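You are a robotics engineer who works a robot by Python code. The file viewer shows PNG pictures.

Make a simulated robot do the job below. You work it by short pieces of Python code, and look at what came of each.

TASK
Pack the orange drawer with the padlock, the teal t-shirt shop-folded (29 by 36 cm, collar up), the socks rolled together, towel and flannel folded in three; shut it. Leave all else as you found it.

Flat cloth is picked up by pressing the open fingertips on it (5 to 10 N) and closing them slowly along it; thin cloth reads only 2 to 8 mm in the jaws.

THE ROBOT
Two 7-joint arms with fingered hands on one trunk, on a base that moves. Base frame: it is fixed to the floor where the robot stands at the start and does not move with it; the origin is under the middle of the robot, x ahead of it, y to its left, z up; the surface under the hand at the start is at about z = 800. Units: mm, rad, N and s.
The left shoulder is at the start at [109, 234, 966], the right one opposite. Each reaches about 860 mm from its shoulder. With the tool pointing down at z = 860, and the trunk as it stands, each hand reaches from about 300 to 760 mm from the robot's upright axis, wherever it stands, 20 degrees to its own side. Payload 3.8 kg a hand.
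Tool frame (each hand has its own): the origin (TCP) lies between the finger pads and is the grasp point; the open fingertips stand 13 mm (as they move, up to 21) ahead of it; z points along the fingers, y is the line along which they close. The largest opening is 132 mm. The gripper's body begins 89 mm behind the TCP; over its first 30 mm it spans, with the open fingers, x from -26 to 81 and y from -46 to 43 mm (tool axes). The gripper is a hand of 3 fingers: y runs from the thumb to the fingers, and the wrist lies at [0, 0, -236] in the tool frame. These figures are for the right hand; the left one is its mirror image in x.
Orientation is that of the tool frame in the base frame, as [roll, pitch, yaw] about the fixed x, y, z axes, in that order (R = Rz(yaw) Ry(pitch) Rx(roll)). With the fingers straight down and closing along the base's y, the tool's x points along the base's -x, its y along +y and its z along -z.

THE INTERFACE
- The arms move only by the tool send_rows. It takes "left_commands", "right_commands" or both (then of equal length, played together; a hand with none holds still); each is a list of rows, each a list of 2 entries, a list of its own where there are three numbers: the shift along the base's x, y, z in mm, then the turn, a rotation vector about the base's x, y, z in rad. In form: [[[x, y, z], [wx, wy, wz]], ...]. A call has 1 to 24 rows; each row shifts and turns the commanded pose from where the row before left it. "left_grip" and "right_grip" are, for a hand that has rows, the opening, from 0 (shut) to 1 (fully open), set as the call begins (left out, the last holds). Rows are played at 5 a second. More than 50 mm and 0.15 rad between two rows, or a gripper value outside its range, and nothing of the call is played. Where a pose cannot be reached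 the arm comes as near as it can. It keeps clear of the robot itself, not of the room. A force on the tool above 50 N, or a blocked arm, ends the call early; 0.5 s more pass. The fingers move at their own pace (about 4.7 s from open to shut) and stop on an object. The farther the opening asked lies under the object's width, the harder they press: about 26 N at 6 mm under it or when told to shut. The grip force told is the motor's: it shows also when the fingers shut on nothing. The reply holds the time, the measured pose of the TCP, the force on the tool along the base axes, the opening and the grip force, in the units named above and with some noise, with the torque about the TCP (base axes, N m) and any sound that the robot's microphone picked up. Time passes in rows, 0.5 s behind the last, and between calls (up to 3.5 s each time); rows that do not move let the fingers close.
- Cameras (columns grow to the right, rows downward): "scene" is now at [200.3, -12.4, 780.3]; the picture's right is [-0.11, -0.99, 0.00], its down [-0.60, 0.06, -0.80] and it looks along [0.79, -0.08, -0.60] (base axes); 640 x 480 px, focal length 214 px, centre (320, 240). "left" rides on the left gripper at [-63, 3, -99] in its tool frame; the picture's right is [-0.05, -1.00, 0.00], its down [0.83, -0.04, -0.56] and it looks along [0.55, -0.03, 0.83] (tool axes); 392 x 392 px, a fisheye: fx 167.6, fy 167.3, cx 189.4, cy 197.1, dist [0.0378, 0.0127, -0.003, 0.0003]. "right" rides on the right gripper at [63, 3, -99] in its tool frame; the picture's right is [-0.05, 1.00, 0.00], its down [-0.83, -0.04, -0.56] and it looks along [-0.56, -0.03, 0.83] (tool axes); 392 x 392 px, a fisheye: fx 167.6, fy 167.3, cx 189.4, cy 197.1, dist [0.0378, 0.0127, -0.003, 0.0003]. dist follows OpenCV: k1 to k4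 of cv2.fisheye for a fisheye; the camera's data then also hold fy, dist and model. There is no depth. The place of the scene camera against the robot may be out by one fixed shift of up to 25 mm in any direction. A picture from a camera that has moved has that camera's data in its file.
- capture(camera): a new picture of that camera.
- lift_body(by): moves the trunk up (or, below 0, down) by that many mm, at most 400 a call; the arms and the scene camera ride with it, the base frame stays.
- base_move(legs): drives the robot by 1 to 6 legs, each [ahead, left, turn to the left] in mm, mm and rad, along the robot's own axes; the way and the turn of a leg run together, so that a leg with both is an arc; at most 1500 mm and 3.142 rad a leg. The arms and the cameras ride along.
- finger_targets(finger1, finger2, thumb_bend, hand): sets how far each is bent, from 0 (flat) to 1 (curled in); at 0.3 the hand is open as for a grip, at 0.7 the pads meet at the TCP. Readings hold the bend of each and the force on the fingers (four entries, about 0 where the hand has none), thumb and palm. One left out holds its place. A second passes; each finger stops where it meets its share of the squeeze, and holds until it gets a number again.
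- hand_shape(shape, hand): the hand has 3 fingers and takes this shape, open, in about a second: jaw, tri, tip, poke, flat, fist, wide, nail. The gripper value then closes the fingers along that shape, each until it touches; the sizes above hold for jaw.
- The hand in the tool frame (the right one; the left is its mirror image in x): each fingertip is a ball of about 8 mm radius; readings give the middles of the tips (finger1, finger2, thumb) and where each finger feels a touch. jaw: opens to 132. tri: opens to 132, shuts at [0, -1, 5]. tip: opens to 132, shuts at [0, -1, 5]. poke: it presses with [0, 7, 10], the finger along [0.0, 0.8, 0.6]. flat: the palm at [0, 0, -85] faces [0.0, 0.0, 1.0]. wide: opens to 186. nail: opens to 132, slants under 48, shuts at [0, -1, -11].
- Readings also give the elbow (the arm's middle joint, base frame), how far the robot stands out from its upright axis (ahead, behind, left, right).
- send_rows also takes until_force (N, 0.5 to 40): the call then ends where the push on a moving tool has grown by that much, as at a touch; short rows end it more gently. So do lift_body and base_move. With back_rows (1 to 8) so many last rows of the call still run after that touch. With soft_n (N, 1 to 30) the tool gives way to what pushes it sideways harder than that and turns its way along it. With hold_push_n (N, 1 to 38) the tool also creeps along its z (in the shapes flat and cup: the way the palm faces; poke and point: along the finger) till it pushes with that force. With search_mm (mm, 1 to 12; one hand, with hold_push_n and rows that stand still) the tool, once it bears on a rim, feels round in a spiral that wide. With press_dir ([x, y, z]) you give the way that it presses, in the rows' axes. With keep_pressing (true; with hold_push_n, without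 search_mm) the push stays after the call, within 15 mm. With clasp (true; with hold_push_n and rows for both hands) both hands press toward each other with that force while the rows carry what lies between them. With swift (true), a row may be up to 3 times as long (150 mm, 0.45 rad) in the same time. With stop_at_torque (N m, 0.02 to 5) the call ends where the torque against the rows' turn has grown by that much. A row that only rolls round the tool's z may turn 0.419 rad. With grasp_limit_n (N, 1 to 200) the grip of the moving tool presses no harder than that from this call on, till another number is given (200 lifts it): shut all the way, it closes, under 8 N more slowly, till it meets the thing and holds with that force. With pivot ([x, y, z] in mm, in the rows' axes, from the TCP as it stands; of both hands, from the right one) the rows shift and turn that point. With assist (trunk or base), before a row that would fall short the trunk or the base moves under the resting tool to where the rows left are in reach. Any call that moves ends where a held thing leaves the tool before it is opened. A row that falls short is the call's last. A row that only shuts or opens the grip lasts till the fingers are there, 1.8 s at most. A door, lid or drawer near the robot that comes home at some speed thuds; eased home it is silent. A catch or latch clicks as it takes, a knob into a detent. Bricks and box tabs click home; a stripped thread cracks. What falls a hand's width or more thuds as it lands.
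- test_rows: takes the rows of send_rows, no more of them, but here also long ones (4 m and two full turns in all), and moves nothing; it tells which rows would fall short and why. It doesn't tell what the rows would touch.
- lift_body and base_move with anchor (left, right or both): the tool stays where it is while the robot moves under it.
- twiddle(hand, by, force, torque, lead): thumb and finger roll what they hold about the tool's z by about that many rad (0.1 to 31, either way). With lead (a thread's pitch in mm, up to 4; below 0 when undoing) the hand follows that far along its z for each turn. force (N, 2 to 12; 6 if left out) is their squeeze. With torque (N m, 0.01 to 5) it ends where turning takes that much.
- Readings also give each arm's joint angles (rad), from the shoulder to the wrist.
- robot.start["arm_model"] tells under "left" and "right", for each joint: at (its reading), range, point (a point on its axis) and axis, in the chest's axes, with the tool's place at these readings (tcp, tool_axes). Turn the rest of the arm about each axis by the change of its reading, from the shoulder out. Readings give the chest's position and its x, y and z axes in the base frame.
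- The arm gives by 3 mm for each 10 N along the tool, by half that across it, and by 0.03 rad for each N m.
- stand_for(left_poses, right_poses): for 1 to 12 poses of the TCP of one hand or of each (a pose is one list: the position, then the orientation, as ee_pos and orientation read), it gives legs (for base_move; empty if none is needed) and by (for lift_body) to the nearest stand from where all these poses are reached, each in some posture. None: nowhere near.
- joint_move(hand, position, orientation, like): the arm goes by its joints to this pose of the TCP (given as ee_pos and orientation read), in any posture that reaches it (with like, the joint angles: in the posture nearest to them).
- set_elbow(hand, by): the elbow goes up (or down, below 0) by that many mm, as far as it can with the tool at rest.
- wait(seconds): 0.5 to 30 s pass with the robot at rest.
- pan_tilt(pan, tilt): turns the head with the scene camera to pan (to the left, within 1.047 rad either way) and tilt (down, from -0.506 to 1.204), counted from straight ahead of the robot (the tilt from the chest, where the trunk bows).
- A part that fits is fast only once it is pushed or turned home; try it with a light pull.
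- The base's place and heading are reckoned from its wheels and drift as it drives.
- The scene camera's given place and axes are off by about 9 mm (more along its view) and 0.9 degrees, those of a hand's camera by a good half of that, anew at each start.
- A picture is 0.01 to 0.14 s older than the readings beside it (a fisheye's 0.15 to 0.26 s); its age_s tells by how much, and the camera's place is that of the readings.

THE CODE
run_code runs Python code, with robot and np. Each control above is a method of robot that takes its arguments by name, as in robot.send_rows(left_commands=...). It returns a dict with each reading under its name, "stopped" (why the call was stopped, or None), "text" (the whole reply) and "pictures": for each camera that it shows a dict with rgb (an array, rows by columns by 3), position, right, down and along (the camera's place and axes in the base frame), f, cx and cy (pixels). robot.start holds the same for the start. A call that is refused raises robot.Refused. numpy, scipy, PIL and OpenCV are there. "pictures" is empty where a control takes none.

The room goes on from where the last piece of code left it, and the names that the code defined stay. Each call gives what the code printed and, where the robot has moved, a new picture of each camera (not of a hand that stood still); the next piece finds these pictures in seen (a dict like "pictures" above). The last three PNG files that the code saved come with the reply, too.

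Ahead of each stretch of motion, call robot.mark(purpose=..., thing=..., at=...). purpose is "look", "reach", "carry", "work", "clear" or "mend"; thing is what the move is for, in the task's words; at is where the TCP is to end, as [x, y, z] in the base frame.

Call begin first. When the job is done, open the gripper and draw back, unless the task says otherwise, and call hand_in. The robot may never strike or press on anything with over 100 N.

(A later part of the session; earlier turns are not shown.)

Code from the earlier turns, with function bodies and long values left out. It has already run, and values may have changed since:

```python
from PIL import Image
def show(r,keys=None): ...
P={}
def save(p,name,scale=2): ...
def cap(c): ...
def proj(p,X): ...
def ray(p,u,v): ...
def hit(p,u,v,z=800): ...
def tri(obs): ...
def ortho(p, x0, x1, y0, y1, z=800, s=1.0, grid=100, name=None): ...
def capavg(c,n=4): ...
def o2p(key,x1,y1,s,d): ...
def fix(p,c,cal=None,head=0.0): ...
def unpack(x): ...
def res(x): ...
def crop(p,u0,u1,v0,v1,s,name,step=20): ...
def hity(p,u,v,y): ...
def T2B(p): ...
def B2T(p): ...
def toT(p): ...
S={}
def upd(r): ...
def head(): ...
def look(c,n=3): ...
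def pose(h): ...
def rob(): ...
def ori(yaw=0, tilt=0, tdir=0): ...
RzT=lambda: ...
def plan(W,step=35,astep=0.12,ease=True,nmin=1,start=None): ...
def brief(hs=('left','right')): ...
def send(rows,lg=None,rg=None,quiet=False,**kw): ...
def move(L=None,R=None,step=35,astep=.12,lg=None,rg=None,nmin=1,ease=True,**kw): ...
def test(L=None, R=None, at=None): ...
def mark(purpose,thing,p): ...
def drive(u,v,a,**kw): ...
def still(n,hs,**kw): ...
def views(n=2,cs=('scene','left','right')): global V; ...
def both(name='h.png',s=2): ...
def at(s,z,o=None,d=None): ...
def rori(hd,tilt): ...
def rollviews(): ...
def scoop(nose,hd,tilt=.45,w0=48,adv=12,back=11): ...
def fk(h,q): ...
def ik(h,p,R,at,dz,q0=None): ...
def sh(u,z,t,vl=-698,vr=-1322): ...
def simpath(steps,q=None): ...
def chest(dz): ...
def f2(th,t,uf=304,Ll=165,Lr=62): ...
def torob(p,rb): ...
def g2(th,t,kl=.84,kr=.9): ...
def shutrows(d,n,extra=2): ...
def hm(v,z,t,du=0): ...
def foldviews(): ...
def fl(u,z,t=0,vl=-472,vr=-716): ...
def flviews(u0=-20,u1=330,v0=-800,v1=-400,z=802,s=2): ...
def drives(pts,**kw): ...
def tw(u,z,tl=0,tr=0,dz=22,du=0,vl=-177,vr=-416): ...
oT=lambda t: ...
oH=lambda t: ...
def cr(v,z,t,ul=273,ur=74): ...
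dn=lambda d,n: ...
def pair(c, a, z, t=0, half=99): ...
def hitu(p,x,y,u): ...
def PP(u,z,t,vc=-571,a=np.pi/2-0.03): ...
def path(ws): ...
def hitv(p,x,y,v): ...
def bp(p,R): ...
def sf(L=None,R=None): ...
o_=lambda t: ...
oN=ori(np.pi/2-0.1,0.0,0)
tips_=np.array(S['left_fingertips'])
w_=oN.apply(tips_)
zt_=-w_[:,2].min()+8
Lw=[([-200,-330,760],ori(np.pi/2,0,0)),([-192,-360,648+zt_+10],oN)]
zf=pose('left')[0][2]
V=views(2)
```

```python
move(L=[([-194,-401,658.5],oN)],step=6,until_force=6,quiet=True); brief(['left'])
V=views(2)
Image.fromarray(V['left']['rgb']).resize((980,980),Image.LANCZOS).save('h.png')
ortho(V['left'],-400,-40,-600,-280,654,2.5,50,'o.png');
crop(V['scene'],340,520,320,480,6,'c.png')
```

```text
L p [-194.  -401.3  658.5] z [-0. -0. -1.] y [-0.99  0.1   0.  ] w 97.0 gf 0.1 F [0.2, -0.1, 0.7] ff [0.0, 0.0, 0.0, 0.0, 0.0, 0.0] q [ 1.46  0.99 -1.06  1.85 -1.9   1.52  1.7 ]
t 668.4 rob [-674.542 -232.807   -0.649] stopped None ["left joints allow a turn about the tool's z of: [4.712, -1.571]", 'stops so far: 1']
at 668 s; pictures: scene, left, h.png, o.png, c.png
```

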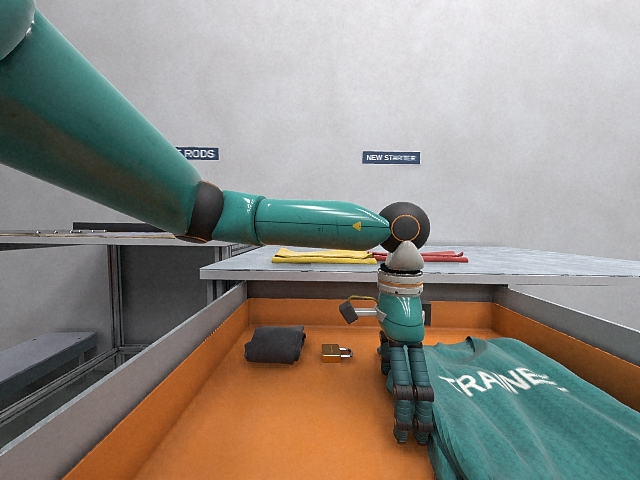

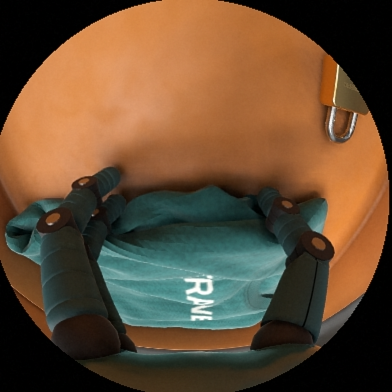

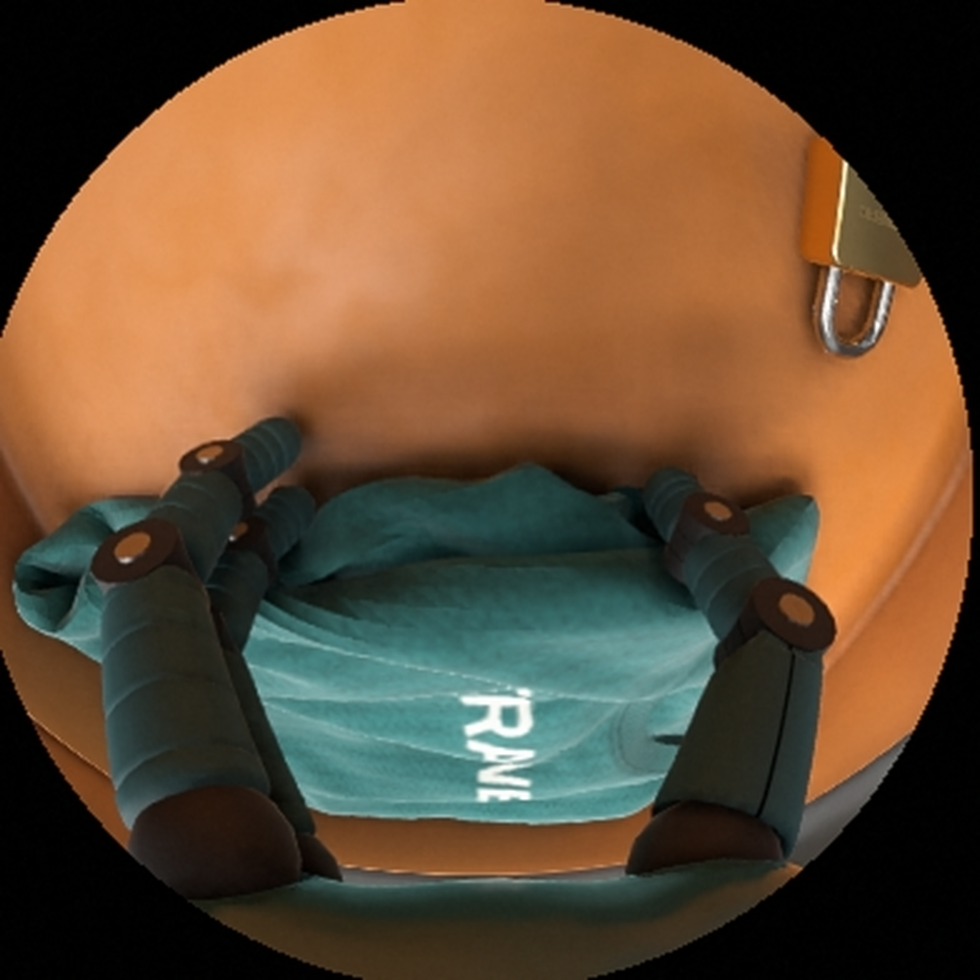

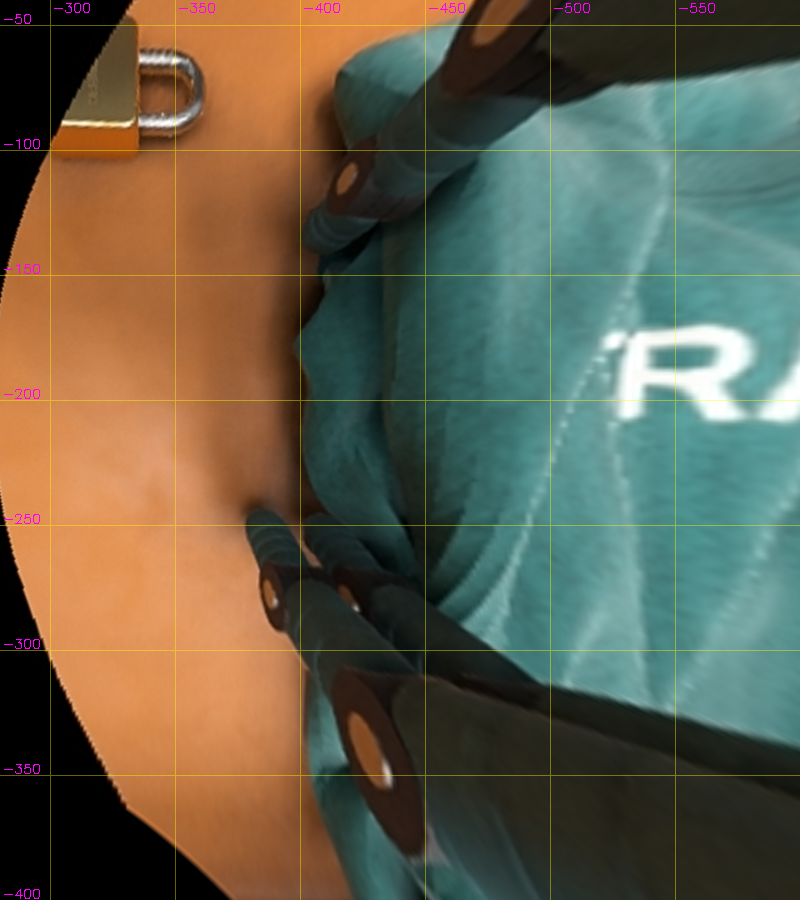

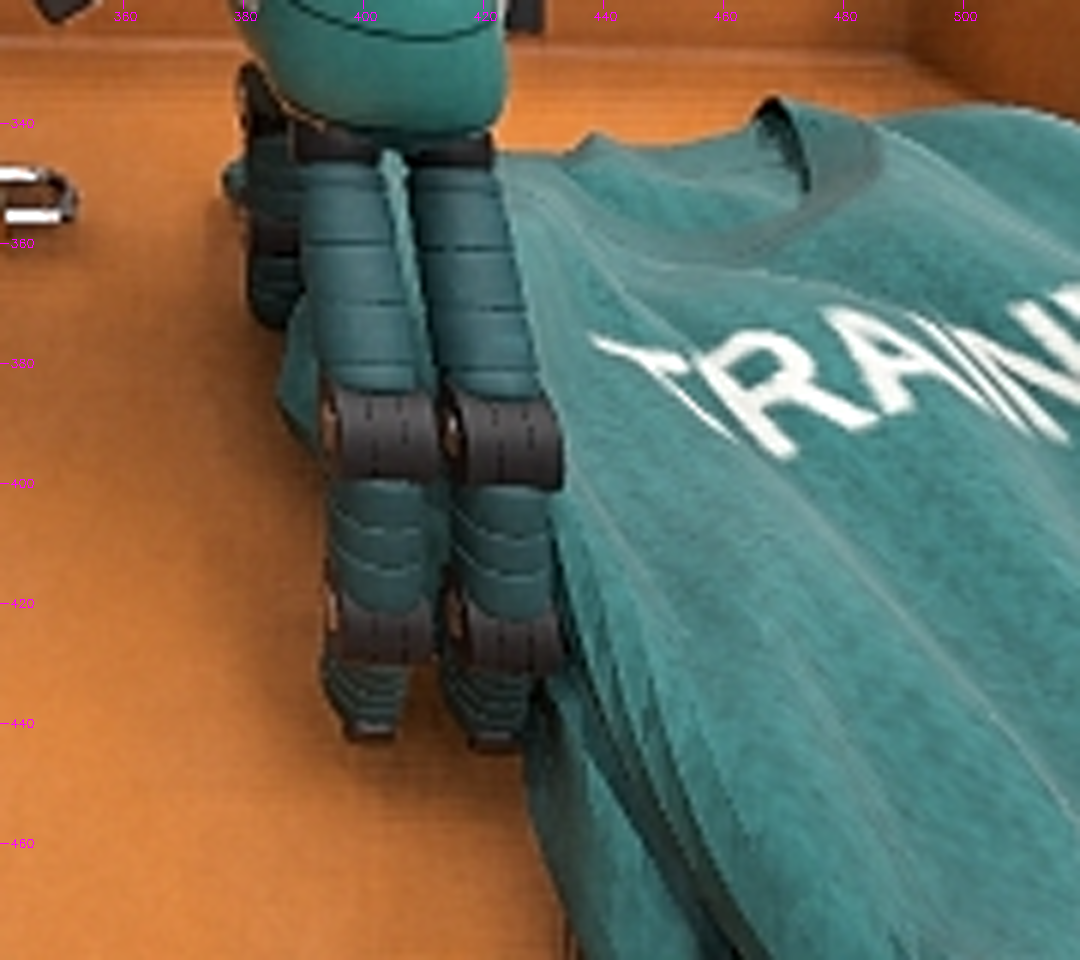

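```python
pr=V['right']
print('panel top outer',[np.round(hit(pr,(x-784)/2,y/2,768)) for x,y in [(985,207),(1100,335),(1200,437),(1295,527)]])
print('panel top (other edge)',[np.round(hit(pr,(x-784)/2,y/2,768)) for x,y in [(998,193),(1110,320),(1210,420)]])
Image.fromarray(pr['rgb']).resize((980,980),Image.LANCZOS).save('h.png')
oD=ori(0.2,0.22,0)
for vv in (-540,-580,-620):
    print(vv); test(None,[([-480,vv,800],oD),([-470,vv,742],oD),([-345,vv,742],oD)])
print(S['trunk travel left (down, up)'])
```

```text
panel top outer [array([-432., -741.,  768.]), array([-422., -618.,  768.]), array([-418., -491.,  768.]), array([-417., -287.,  768.])]
panel top (other edge) [array([-445., -740.,  768.]), array([-436., -621.,  768.]), array([-436., -501.,  768.])]
-540
right hand would fall short: row 1, 2 (row 1: joint 4, 6 at its end (1 is at the shoulder); short by 33.0 mm and 0.192 rad; another posture of the arm reaches the last pose; with assist the robot looks for a place from which the rows are in reach)
-580
right hand would fall short: row 1 (row 1: joint 4 at its end (1 is at the shoulder); short by 11.0 mm and 0.07 rad; another posture of the arm reaches the last pose; with assist the robot looks for a place from which the rows are in reach)
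-620
every row is in reach
[-325.0, 157.0]
at 668 s; pictures: scene, h.png
```

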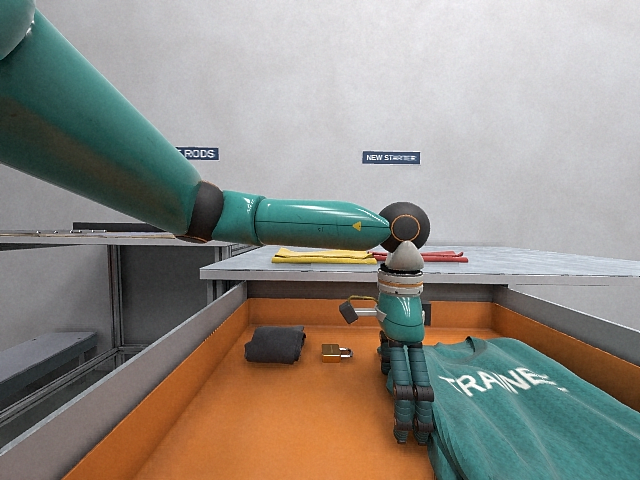

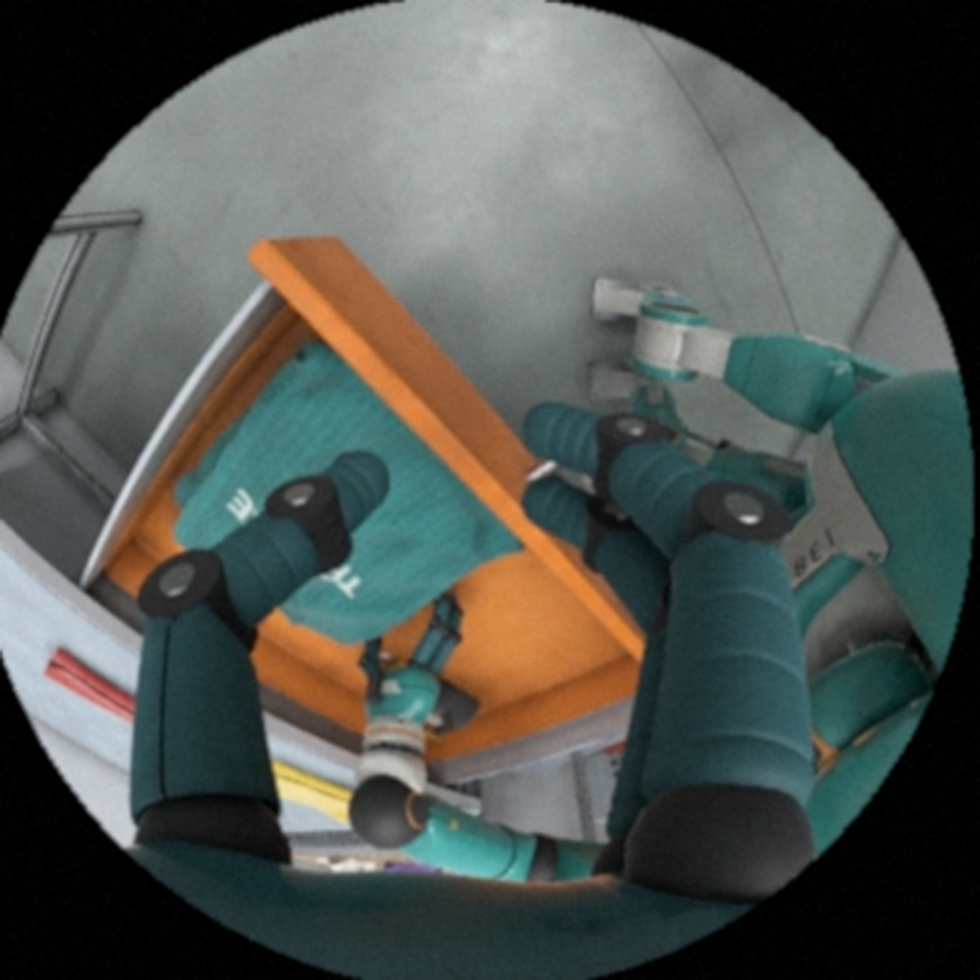

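```python
move(L=[([-194,-406,658.5],oN)],step=5,quiet=True)
def rel(ah,lf,z,yaw=np.pi/2,t=0,rb=None):
    rb=rob() if rb is None else rb
    c,s_=np.cos(rb[2]),np.sin(rb[2])
    return ([rb[0]+ah*c-lf*s_,rb[1]+ah*s_+lf*c,z],ori(yaw+rb[2],t,rb[2]))
oD=ori(0.0,0.2,0)
Lw=[([-194,-388,668],oN),([-190,-390,730],oN),([-160,-460,840],ori(np.pi/2-0.35,0.05,-0.3)),rel(640,85,885,t=0.1)]
Rw=[([-480,-622,860],ori(0.6,0.08,0)),([-484,-622,790],ori(0.1,0.18,0)),([-478,-622,742],oD)]
test(Lw,Rw)
mark('reach','orange drawer',[-478,-622,742])
move(L=Lw,R=Rw,step=28,lg=0.42)
V=views(2)
both()
ortho(V['scene'],-400,80,-780,-80,658,1.6,50,'o.png');
```

```text
Traceback (most recent call last):
  File "code181", line 9, in <module>
    test(Lw,Rw)
    ~~~~^^^^^^^
  File "code11", line 63, in test
    t=robot.test_rows(**a)['text'];print('\n'.join(l for l in t.split('\n') if 'fingertips at' not in l))
      ~~~~~~~~~~~~~~~^^^^^
Refused: give rows for one hand, or as many for the one as for the other
at 669 s; pictures: scene, left
```

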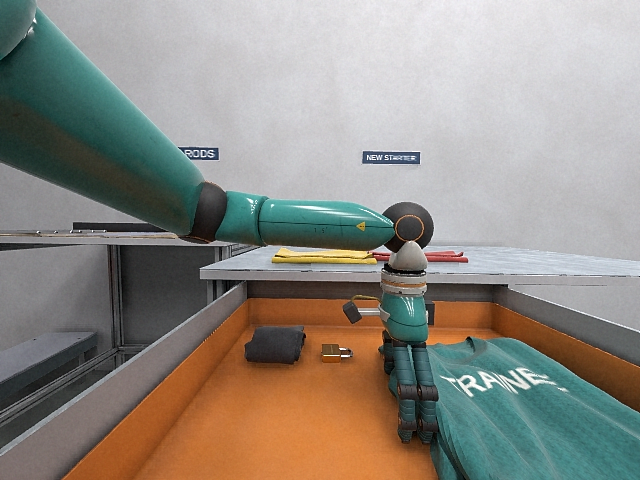

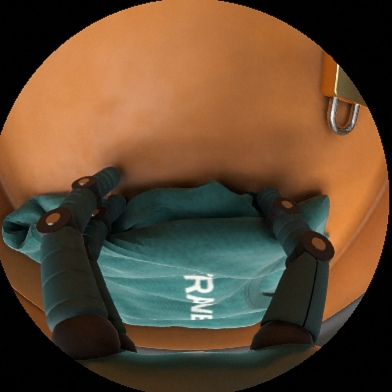

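```python
Rw=[([-477,-618,890],ori(0.85,0.02,0)),([-480,-622,850],ori(0.55,0.08,0)),([-484,-622,790],ori(0.15,0.17,0)),([-478,-622,742],oD)]
test(Lw,Rw)
move(L=Lw,R=Rw,step=28)
V=views(2)
both()
ortho(V['scene'],-400,80,-780,-80,658,1.6,50,'o.png');
```

```text
every row is in reach
L p [-114.1 -551.   885.4] z [ 0.08 -0.06 -0.99] y [-0.8  0.6 -0.1] w 97.0 gf 0.0 F [0.1, -0.3, 0.5] ff [0.1, 0.1, 0.1, 0.1, 0.0, 0.1] q [ 2.06  0.73 -1.07  1.18 -1.7   1.74  0.89]
R p [-478.6 -622.2  742. ] z [ 0.2   0.   -0.98] y [-0.  1.  0.] w 36.9 gf 0.0 F [-0.6, -0.2, 0.2] ff [0.0, 0.0, 0.0, 0.1, 0.0, 0.0] q [ 1.31  1.37 -0.85  2.44  1.27 -1.43 -0.84]
t 672.4 rob [-674.542 -232.807   -0.649] stopped None ["left joints allow a turn about the tool's z of: [3.84, -2.094]", "right joints allow a turn about the tool's z of: [4.014, -2.094]", 'stops so far: 1']
at 672 s; pictures: scene, right, left, h.png, o.png
```

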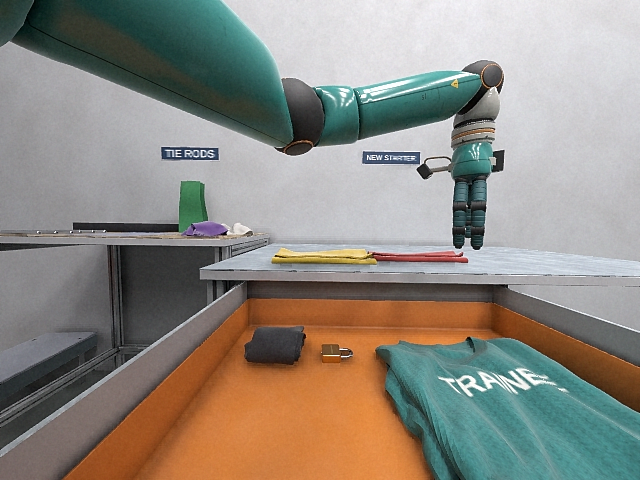

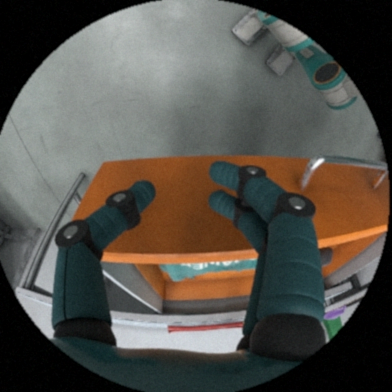

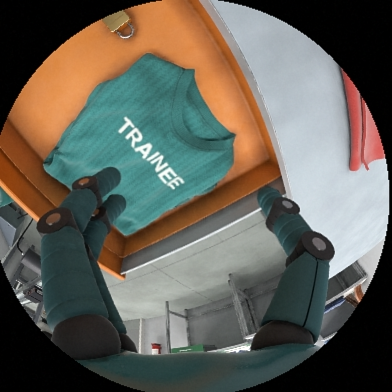

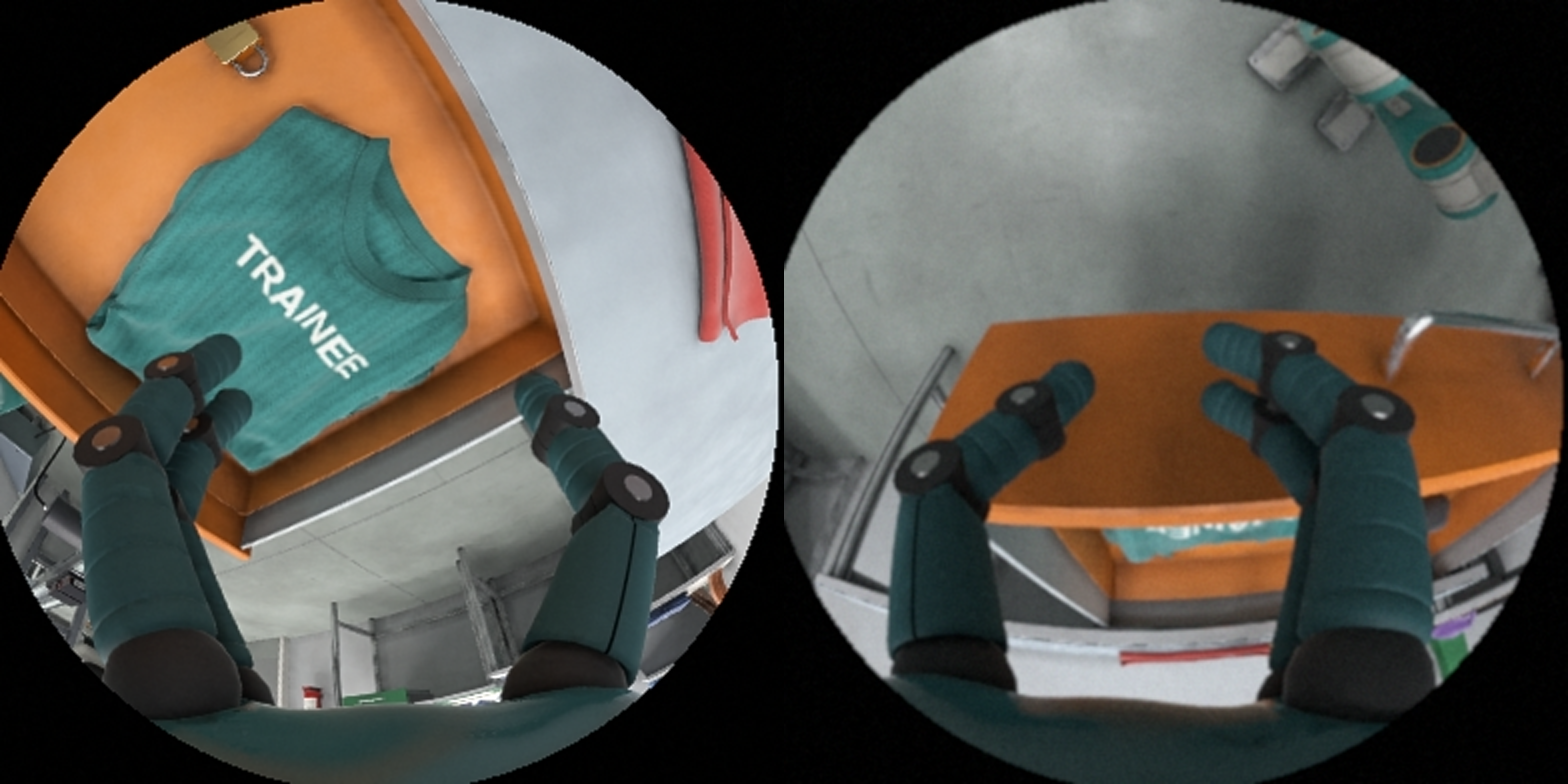

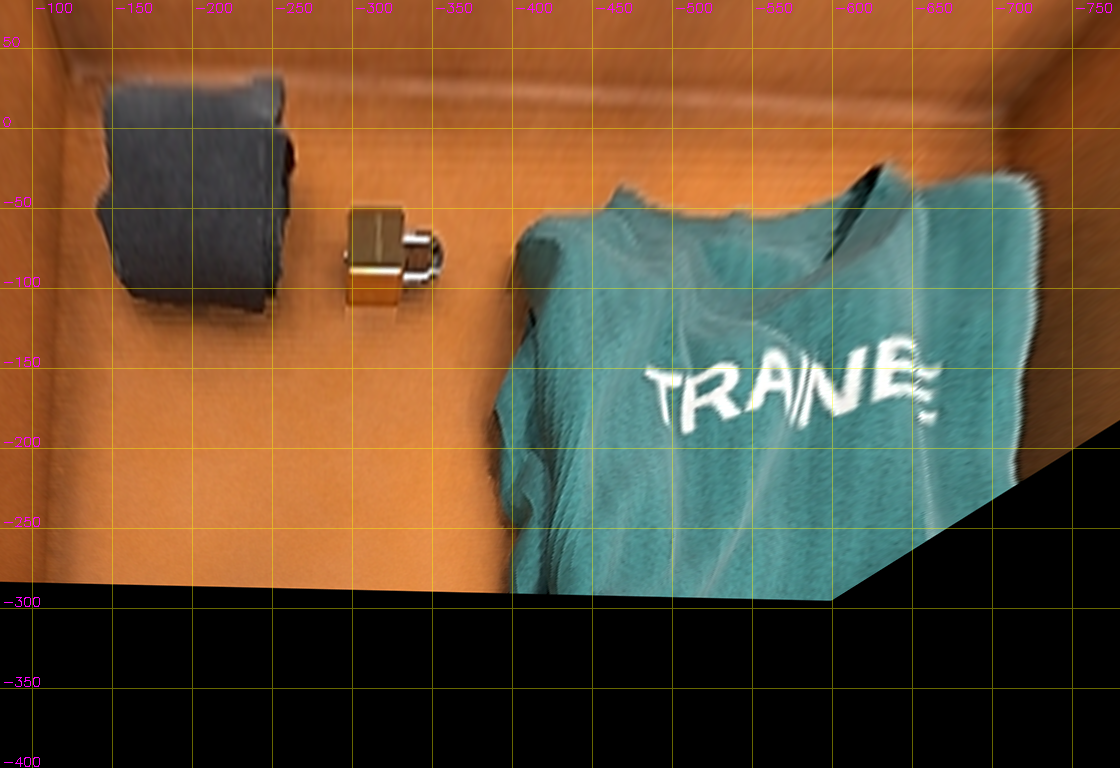

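```python
P['shirt_in2']=V
ortho(V['left'],-450,60,-780,-330,660,2,50,'o.png');
```

```text
at 672 s; pictures: o.png
```

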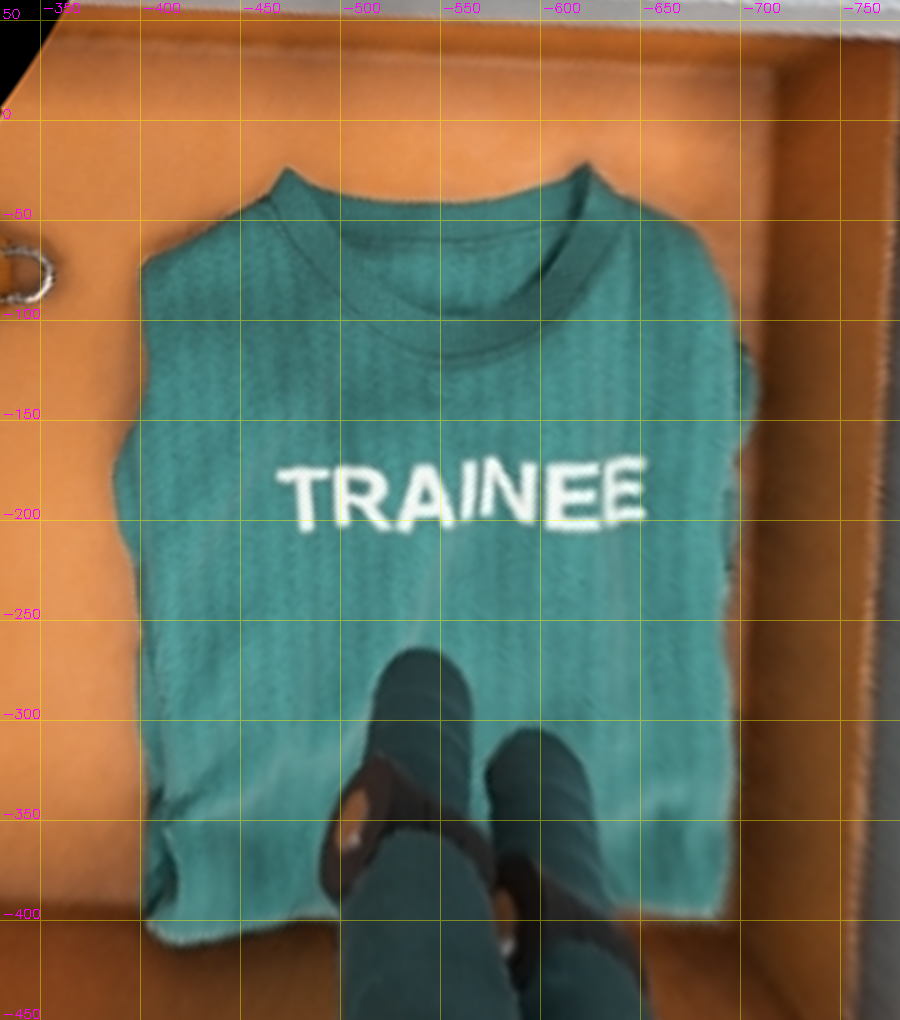

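```python
mark('work','orange drawer',[-361,-624,742])
pL=pose('left')
move(L=[pL],R=[([-361,-624,742],oD)],step=8,lg=0.42)
mark('reach','towel',[105,-310,822])
Rw=[([-374,-626,770],oD),([-372,-635,830],ori(0.2,0.15,-0.1)),([-300,-665,880],ori(0.6,0.1,-0.4)),rel(640,-85,885,t=0.1)]
move(R=Rw,step=35,rg=0.42)
V=views(2)
both()
pl=V['left']; ortho(pl,-450,60,-780,-330,660,2,50,'o.png');
```

```text
L p [-114.4 -551.1  885.7] z [ 0.09 -0.06 -0.99] y [-0.8   0.6  -0.11] w 54.6 gf 0.2 F [0.3, -0.3, 0.6] ff [0.0, 0.1, 0.1, 0.1, 0.1, 0.0] q [ 2.06  0.73 -1.07  1.18 -1.7   1.74  0.89]
R p [-362.3 -624.9  741.7] z [ 0.19  0.   -0.98] y [-0.  1. -0.] w 36.9 gf 0.0 F [-4.8, -0.5, 0.5] ff [0.0, 4.4, 0.0, 0.0, 0.0, 0.1] q [ 1.51  1.04 -0.93  2.06  1.24 -1.54 -0.93]
t 676.1 rob [-674.542 -232.807   -0.649] stopped None ["left joints allow a turn about the tool's z of: [3.84, -2.094]", "right joints allow a turn about the tool's z of: [4.189, -2.094]", 'stops so far: 1']
R p [-213.9 -686.5  885.2] z [ 0.08 -0.06 -0.99] y [-0.79  0.6  -0.1 ] w 55.6 gf 0.0 F [-0.7, 0.1, -0.4] ff [0.1, 0.1, 0.1, 0.1, 0.0, 0.0] q [ 2.05  0.71 -1.04  1.16  1.42 -1.75 -2.26]
t 678.8 rob [-674.542 -232.807   -0.649] stopped None ["right joints allow a turn about the tool's z of: [5.236, -0.698]", 'stops so far: 1']
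at 679 s; pictures: scene, right, left, h.png, o.png
```

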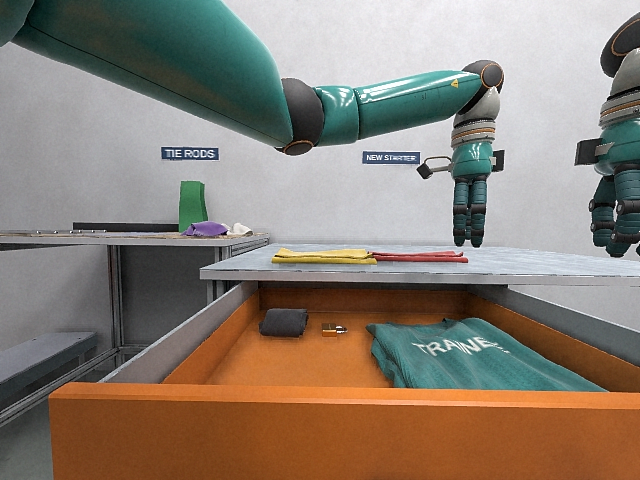

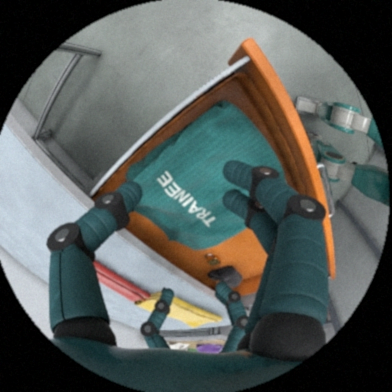

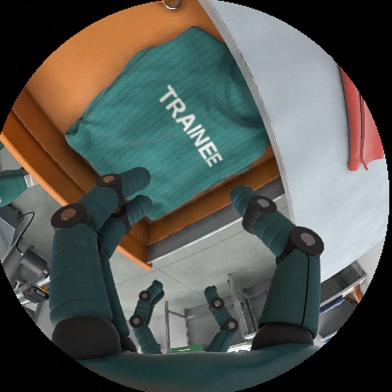

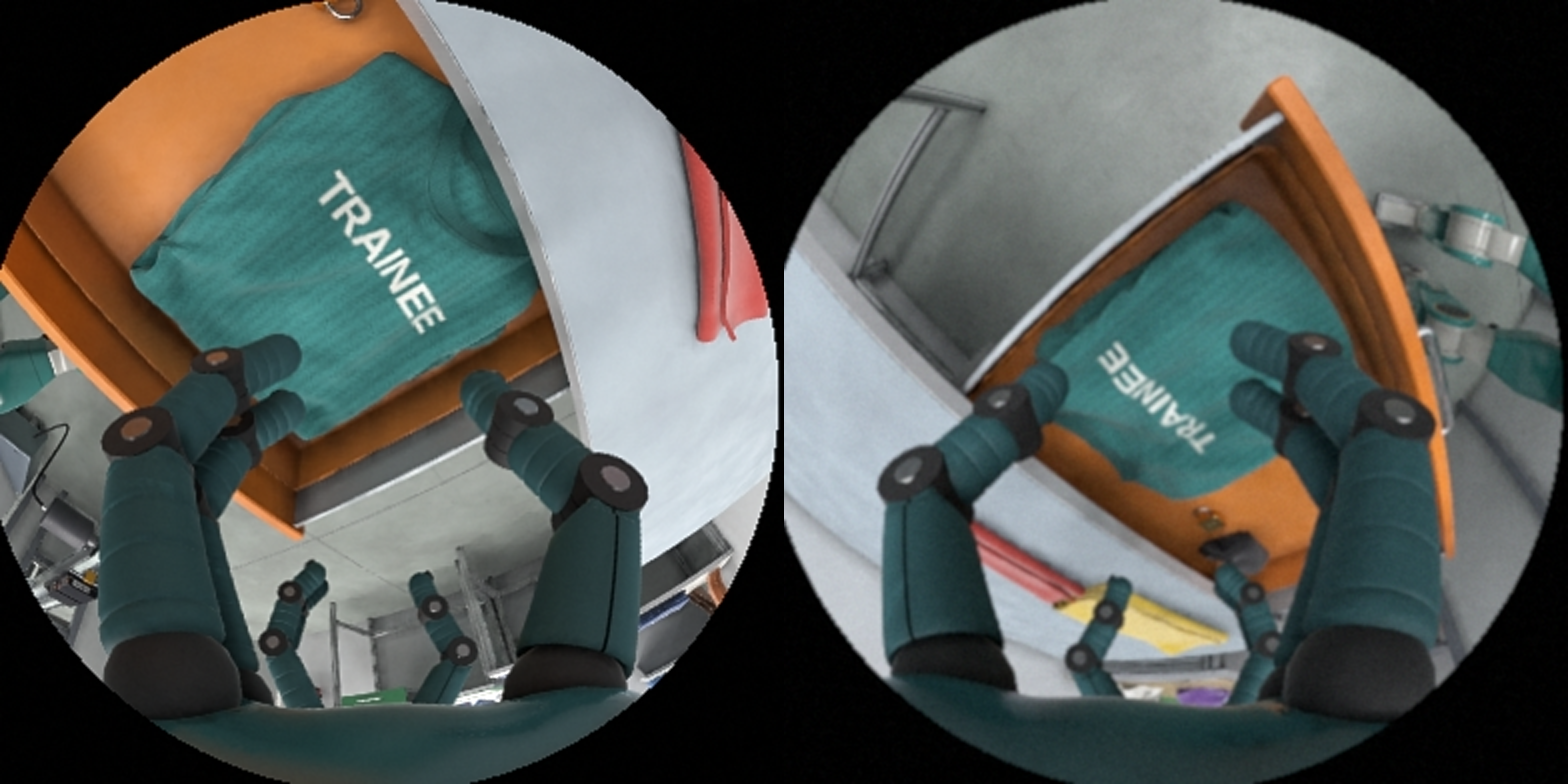

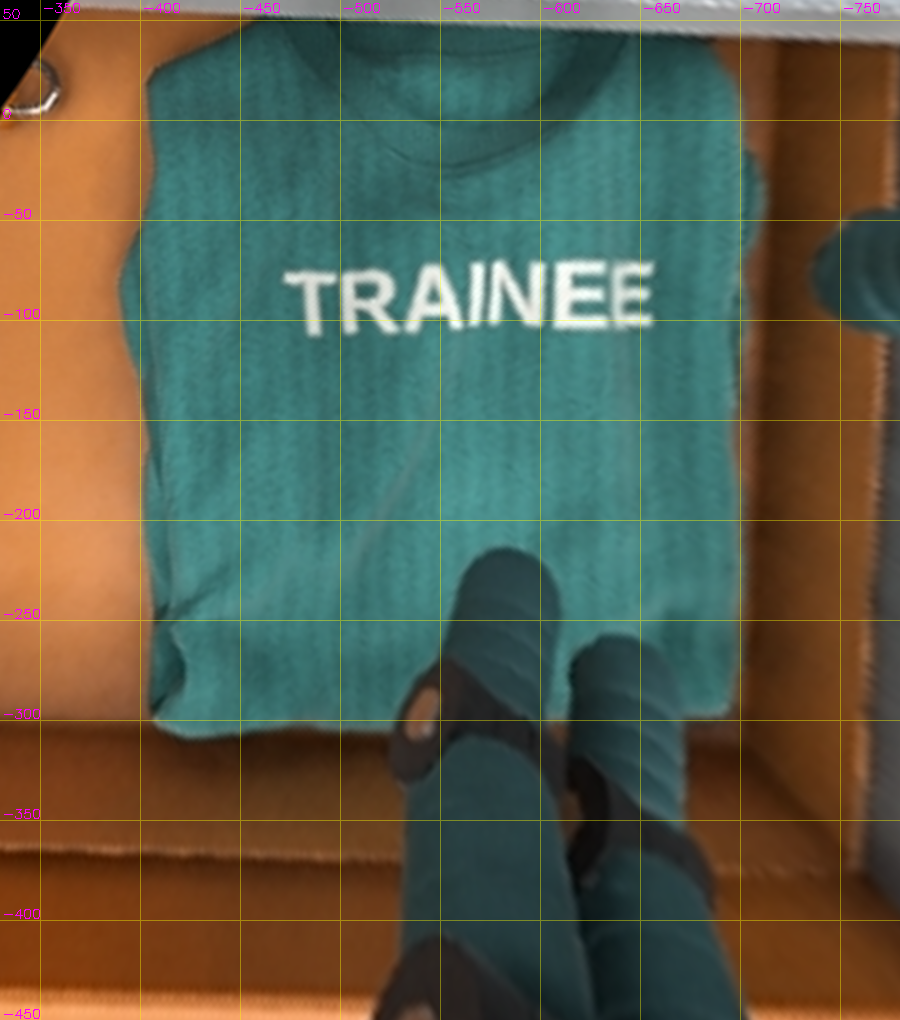

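```python
drive(-588,-304,-0.03)
upd(robot.pan_tilt(pan=0.0,tilt=0.05))
V=views(2)
both()
flviews(-20,300,-500,-120,808,2.2)
crop(V['scene'],220,420,180,300,6,'c.png')
```

```text
L p [  56.2 -251.   885.7] z [ 0.1  -0.   -0.99] y [-0.99  0.04 -0.1 ] w 54.6 gf 0.0 F [0.2, -0.3, 0.6] ff [0.0, 0.0, 0.0, 0.2, 0.1, 0.0] q [ 2.06  0.73 -1.07  1.18 -1.7   1.74  0.89]
R p [  50.2 -418.9  885.6] z [ 0.1  -0.   -0.99] y [-0.99  0.05 -0.1 ] w 55.6 gf 0.0 F [-0.5, -0.1, -0.2] ff [0.1, 0.1, 0.1, 0.1, 0.0, 0.0] q [ 2.05  0.72 -1.04  1.16  1.42 -1.75 -2.26]
t 680.9 rob [-590.798 -308.416   -0.048] stopped None ['stops so far: 1']
at 682 s; pictures: scene, right, left, a.png, b.png, c.png
```

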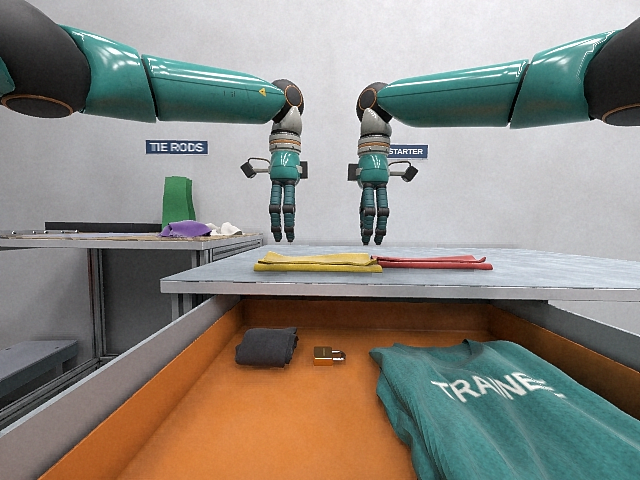

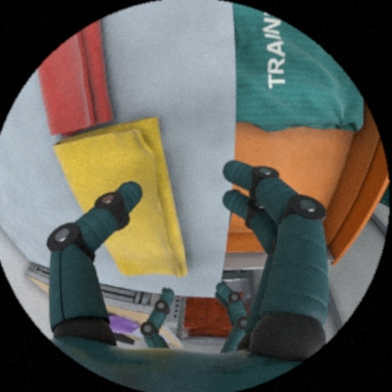

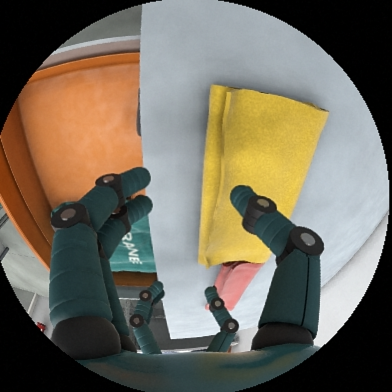

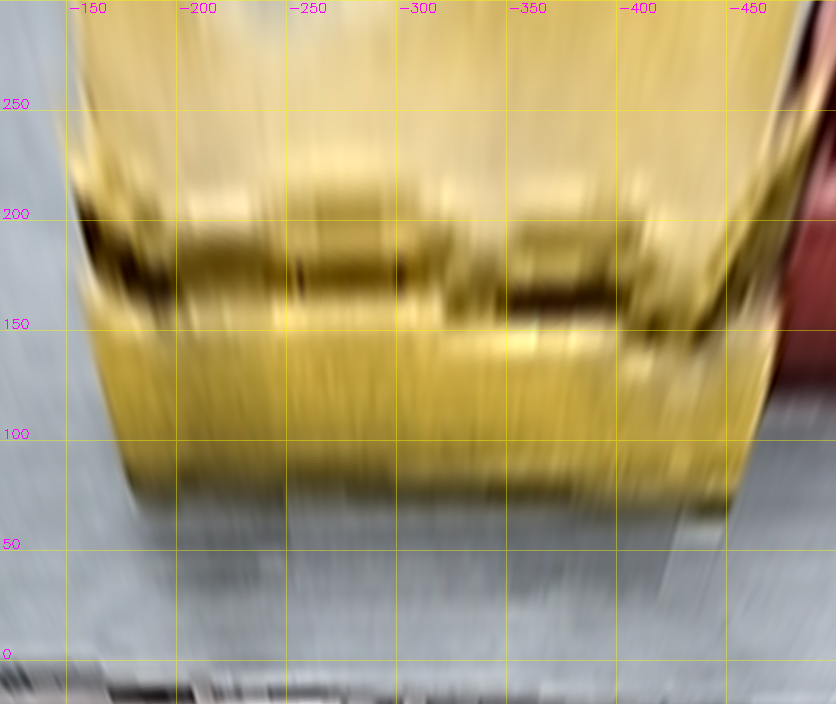

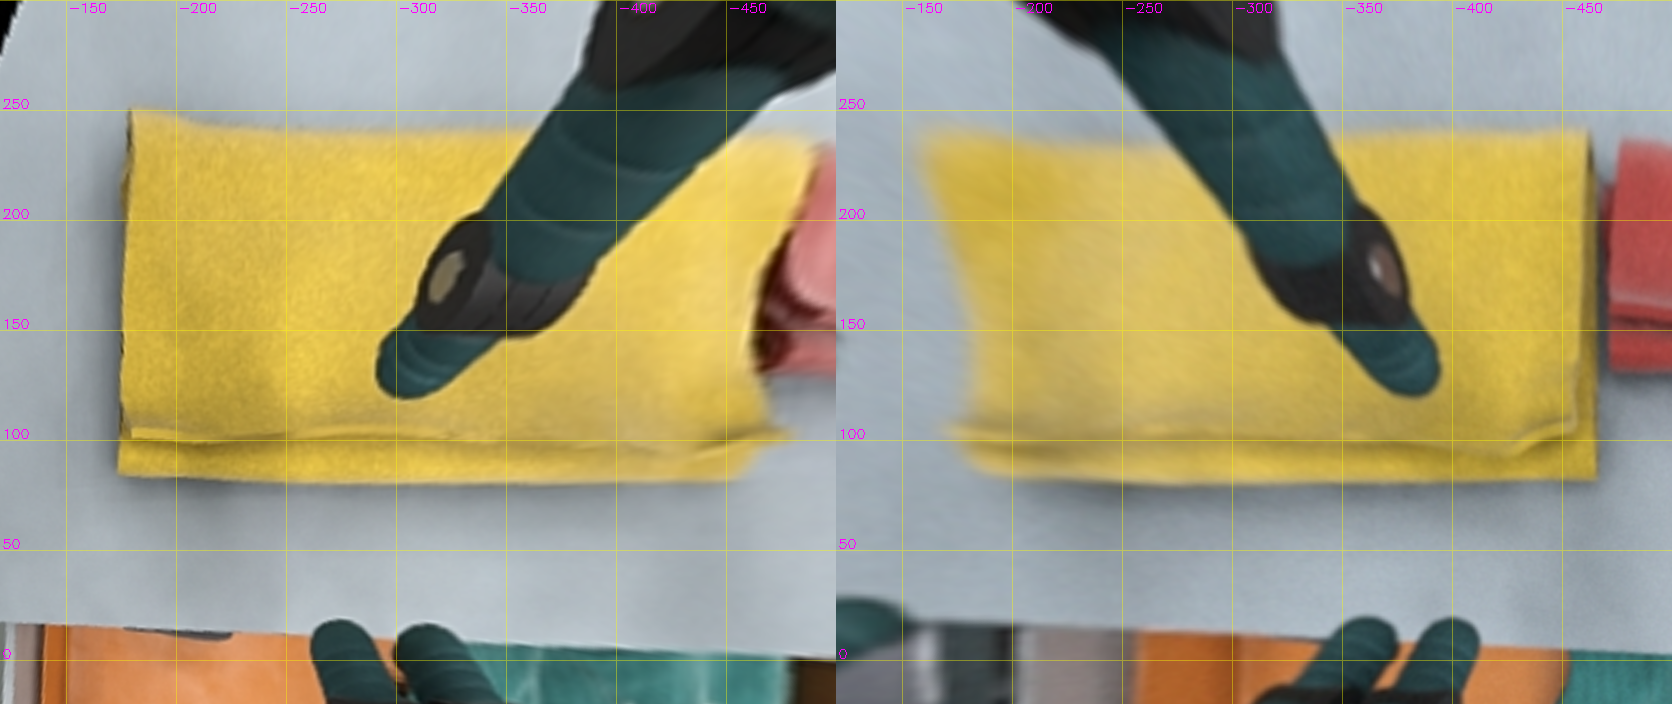

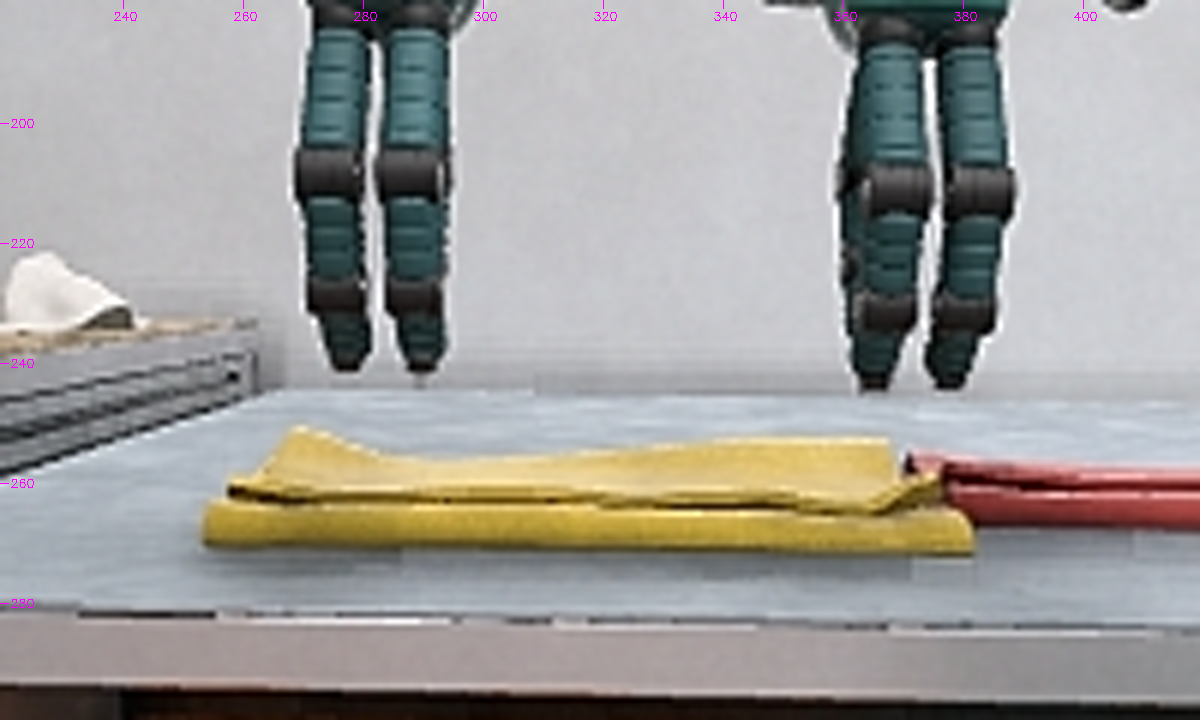

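```python
a0_,b0_=pair([92,-320],np.pi/2,850,-0.06,85); a1_,b1_=pair([101,-320],np.pi/2,823,-0.05,85)
test([a0_,a1_],[b0_,b1_])
mark('reach','towel',[101,-320,815])
move(L=[a0_,a1_],R=[b0_,b1_],step=14,lg=0.39,rg=0.39,quiet=True)
still(6,['left','right'],hold_push_n=7)
V=views(2); both()
```

```text
every row is in reach
L p [ 100.9 -235.4  815.2] z [ 0.06  0.   -1.  ] y [-1.   -0.   -0.06] w 51.0 gf 0.0 F [0.3, 0.8, 6.2] ff [0.0, 0.1, 0.0, 0.0, 0.0, 0.1] q [ 2.01  0.61 -1.12  0.84 -1.75  1.63  0.7 ]
R p [ 101.6 -404.6  817.4] z [ 0.06 -0.   -1.  ] y [-1.    0.   -0.06] w 50.2 gf 0.0 F [-1.3, -0.9, 6.4] ff [0.1, 0.0, 0.0, 0.1, 0.0, 0.0] q [ 2.06  0.46 -1.09  0.64  1.35 -1.62 -2.58]
t 685.9 rob [-590.572 -308.586   -0.046] stopped None ["left joints allow a turn about the tool's z of: [3.665, -2.269]", "right joints allow a turn about the tool's z of: [5.585, -0.349]", 'stops so far: 1']
at 686 s; pictures: scene, right, left, h.png
```

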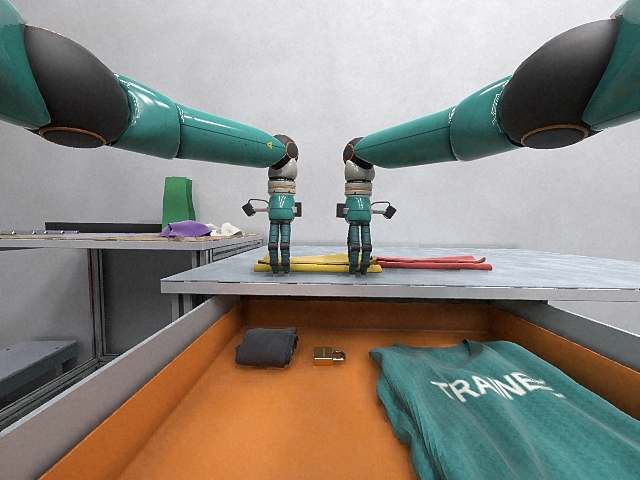

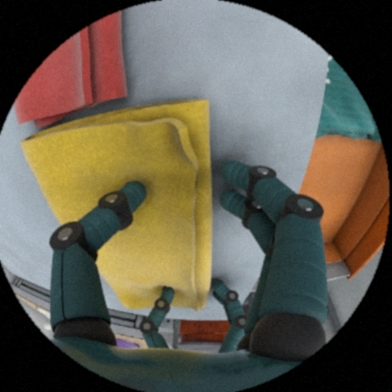

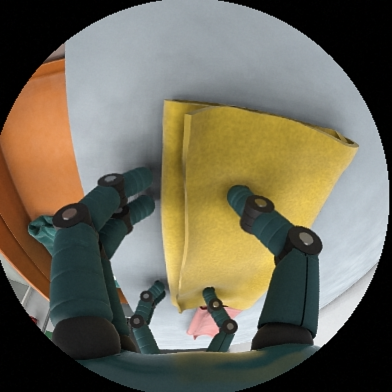

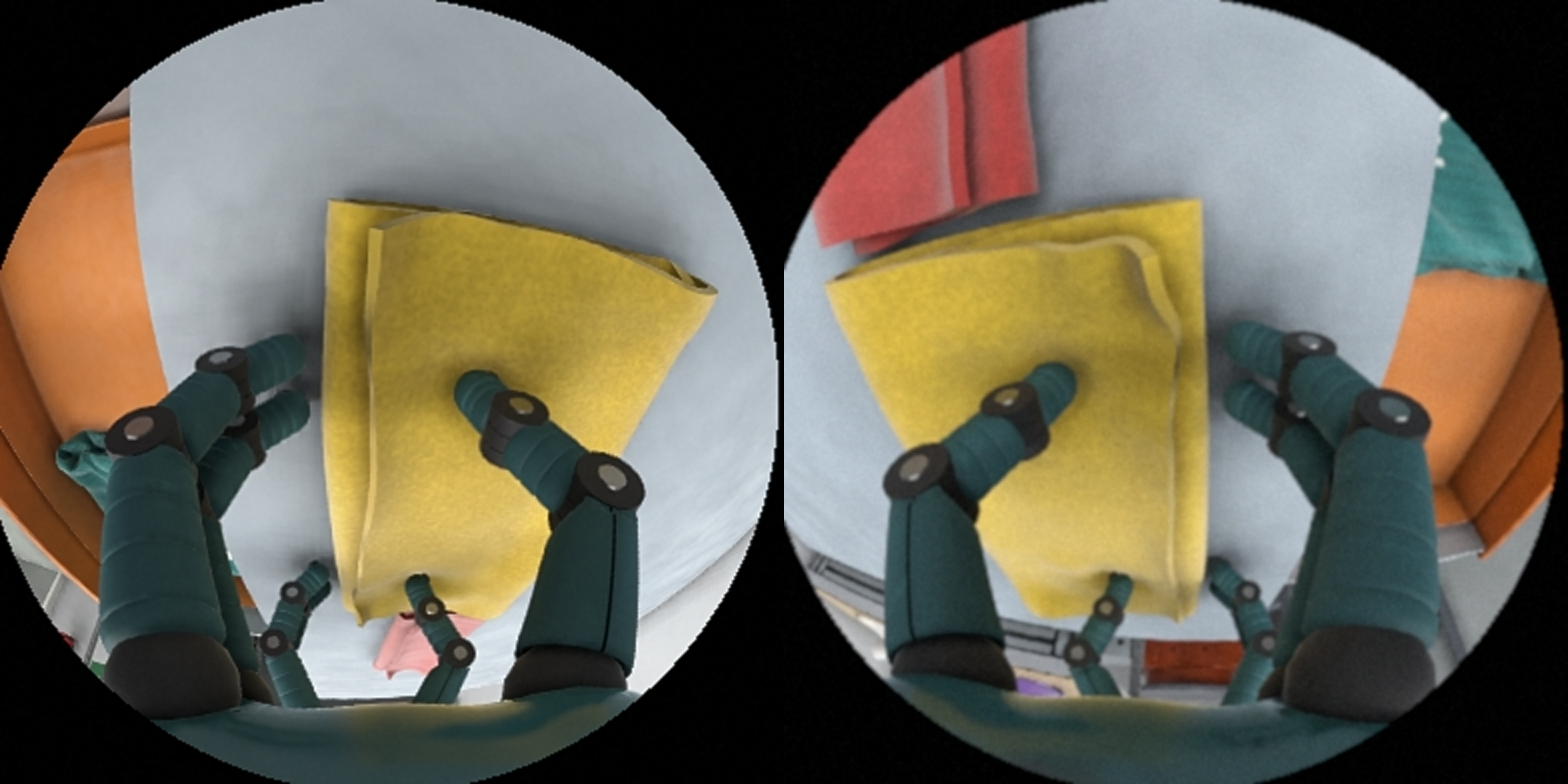

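```python
still(11,['left','right'],hold_push_n=7,lg=0,rg=0)
V=views(2); both()
```

```text
L p [ 101.9 -235.9  815.6] z [ 0.06 -0.   -1.  ] y [-1.    0.   -0.06] w 11.4 gf 26.4 F [1.2, -1.4, 6.2] ff [0.1, 0.0, 0.0, 0.0, 0.0, 0.0] q [ 2.01  0.6  -1.12  0.83 -1.74  1.62  0.7 ]
R p [ 102.4 -404.3  816.8] z [ 0.06  0.   -1.  ] y [-1.    0.   -0.06] w 11.7 gf 26.4 F [0.1, 0.6, 8.0] ff [0.0, 0.1, 0.1, 0.1, 0.0, 0.0] q [ 2.06  0.46 -1.09  0.63  1.35 -1.62 -2.59]
t 690.8 rob [-590.572 -308.586   -0.046] stopped None ["left joints allow a turn about the tool's z of: [3.665, -2.269]", "right joints allow a turn about the tool's z of: [5.585, -0.349]", 'stops so far: 1']
at 691 s; pictures: scene, right, left, h.png
```

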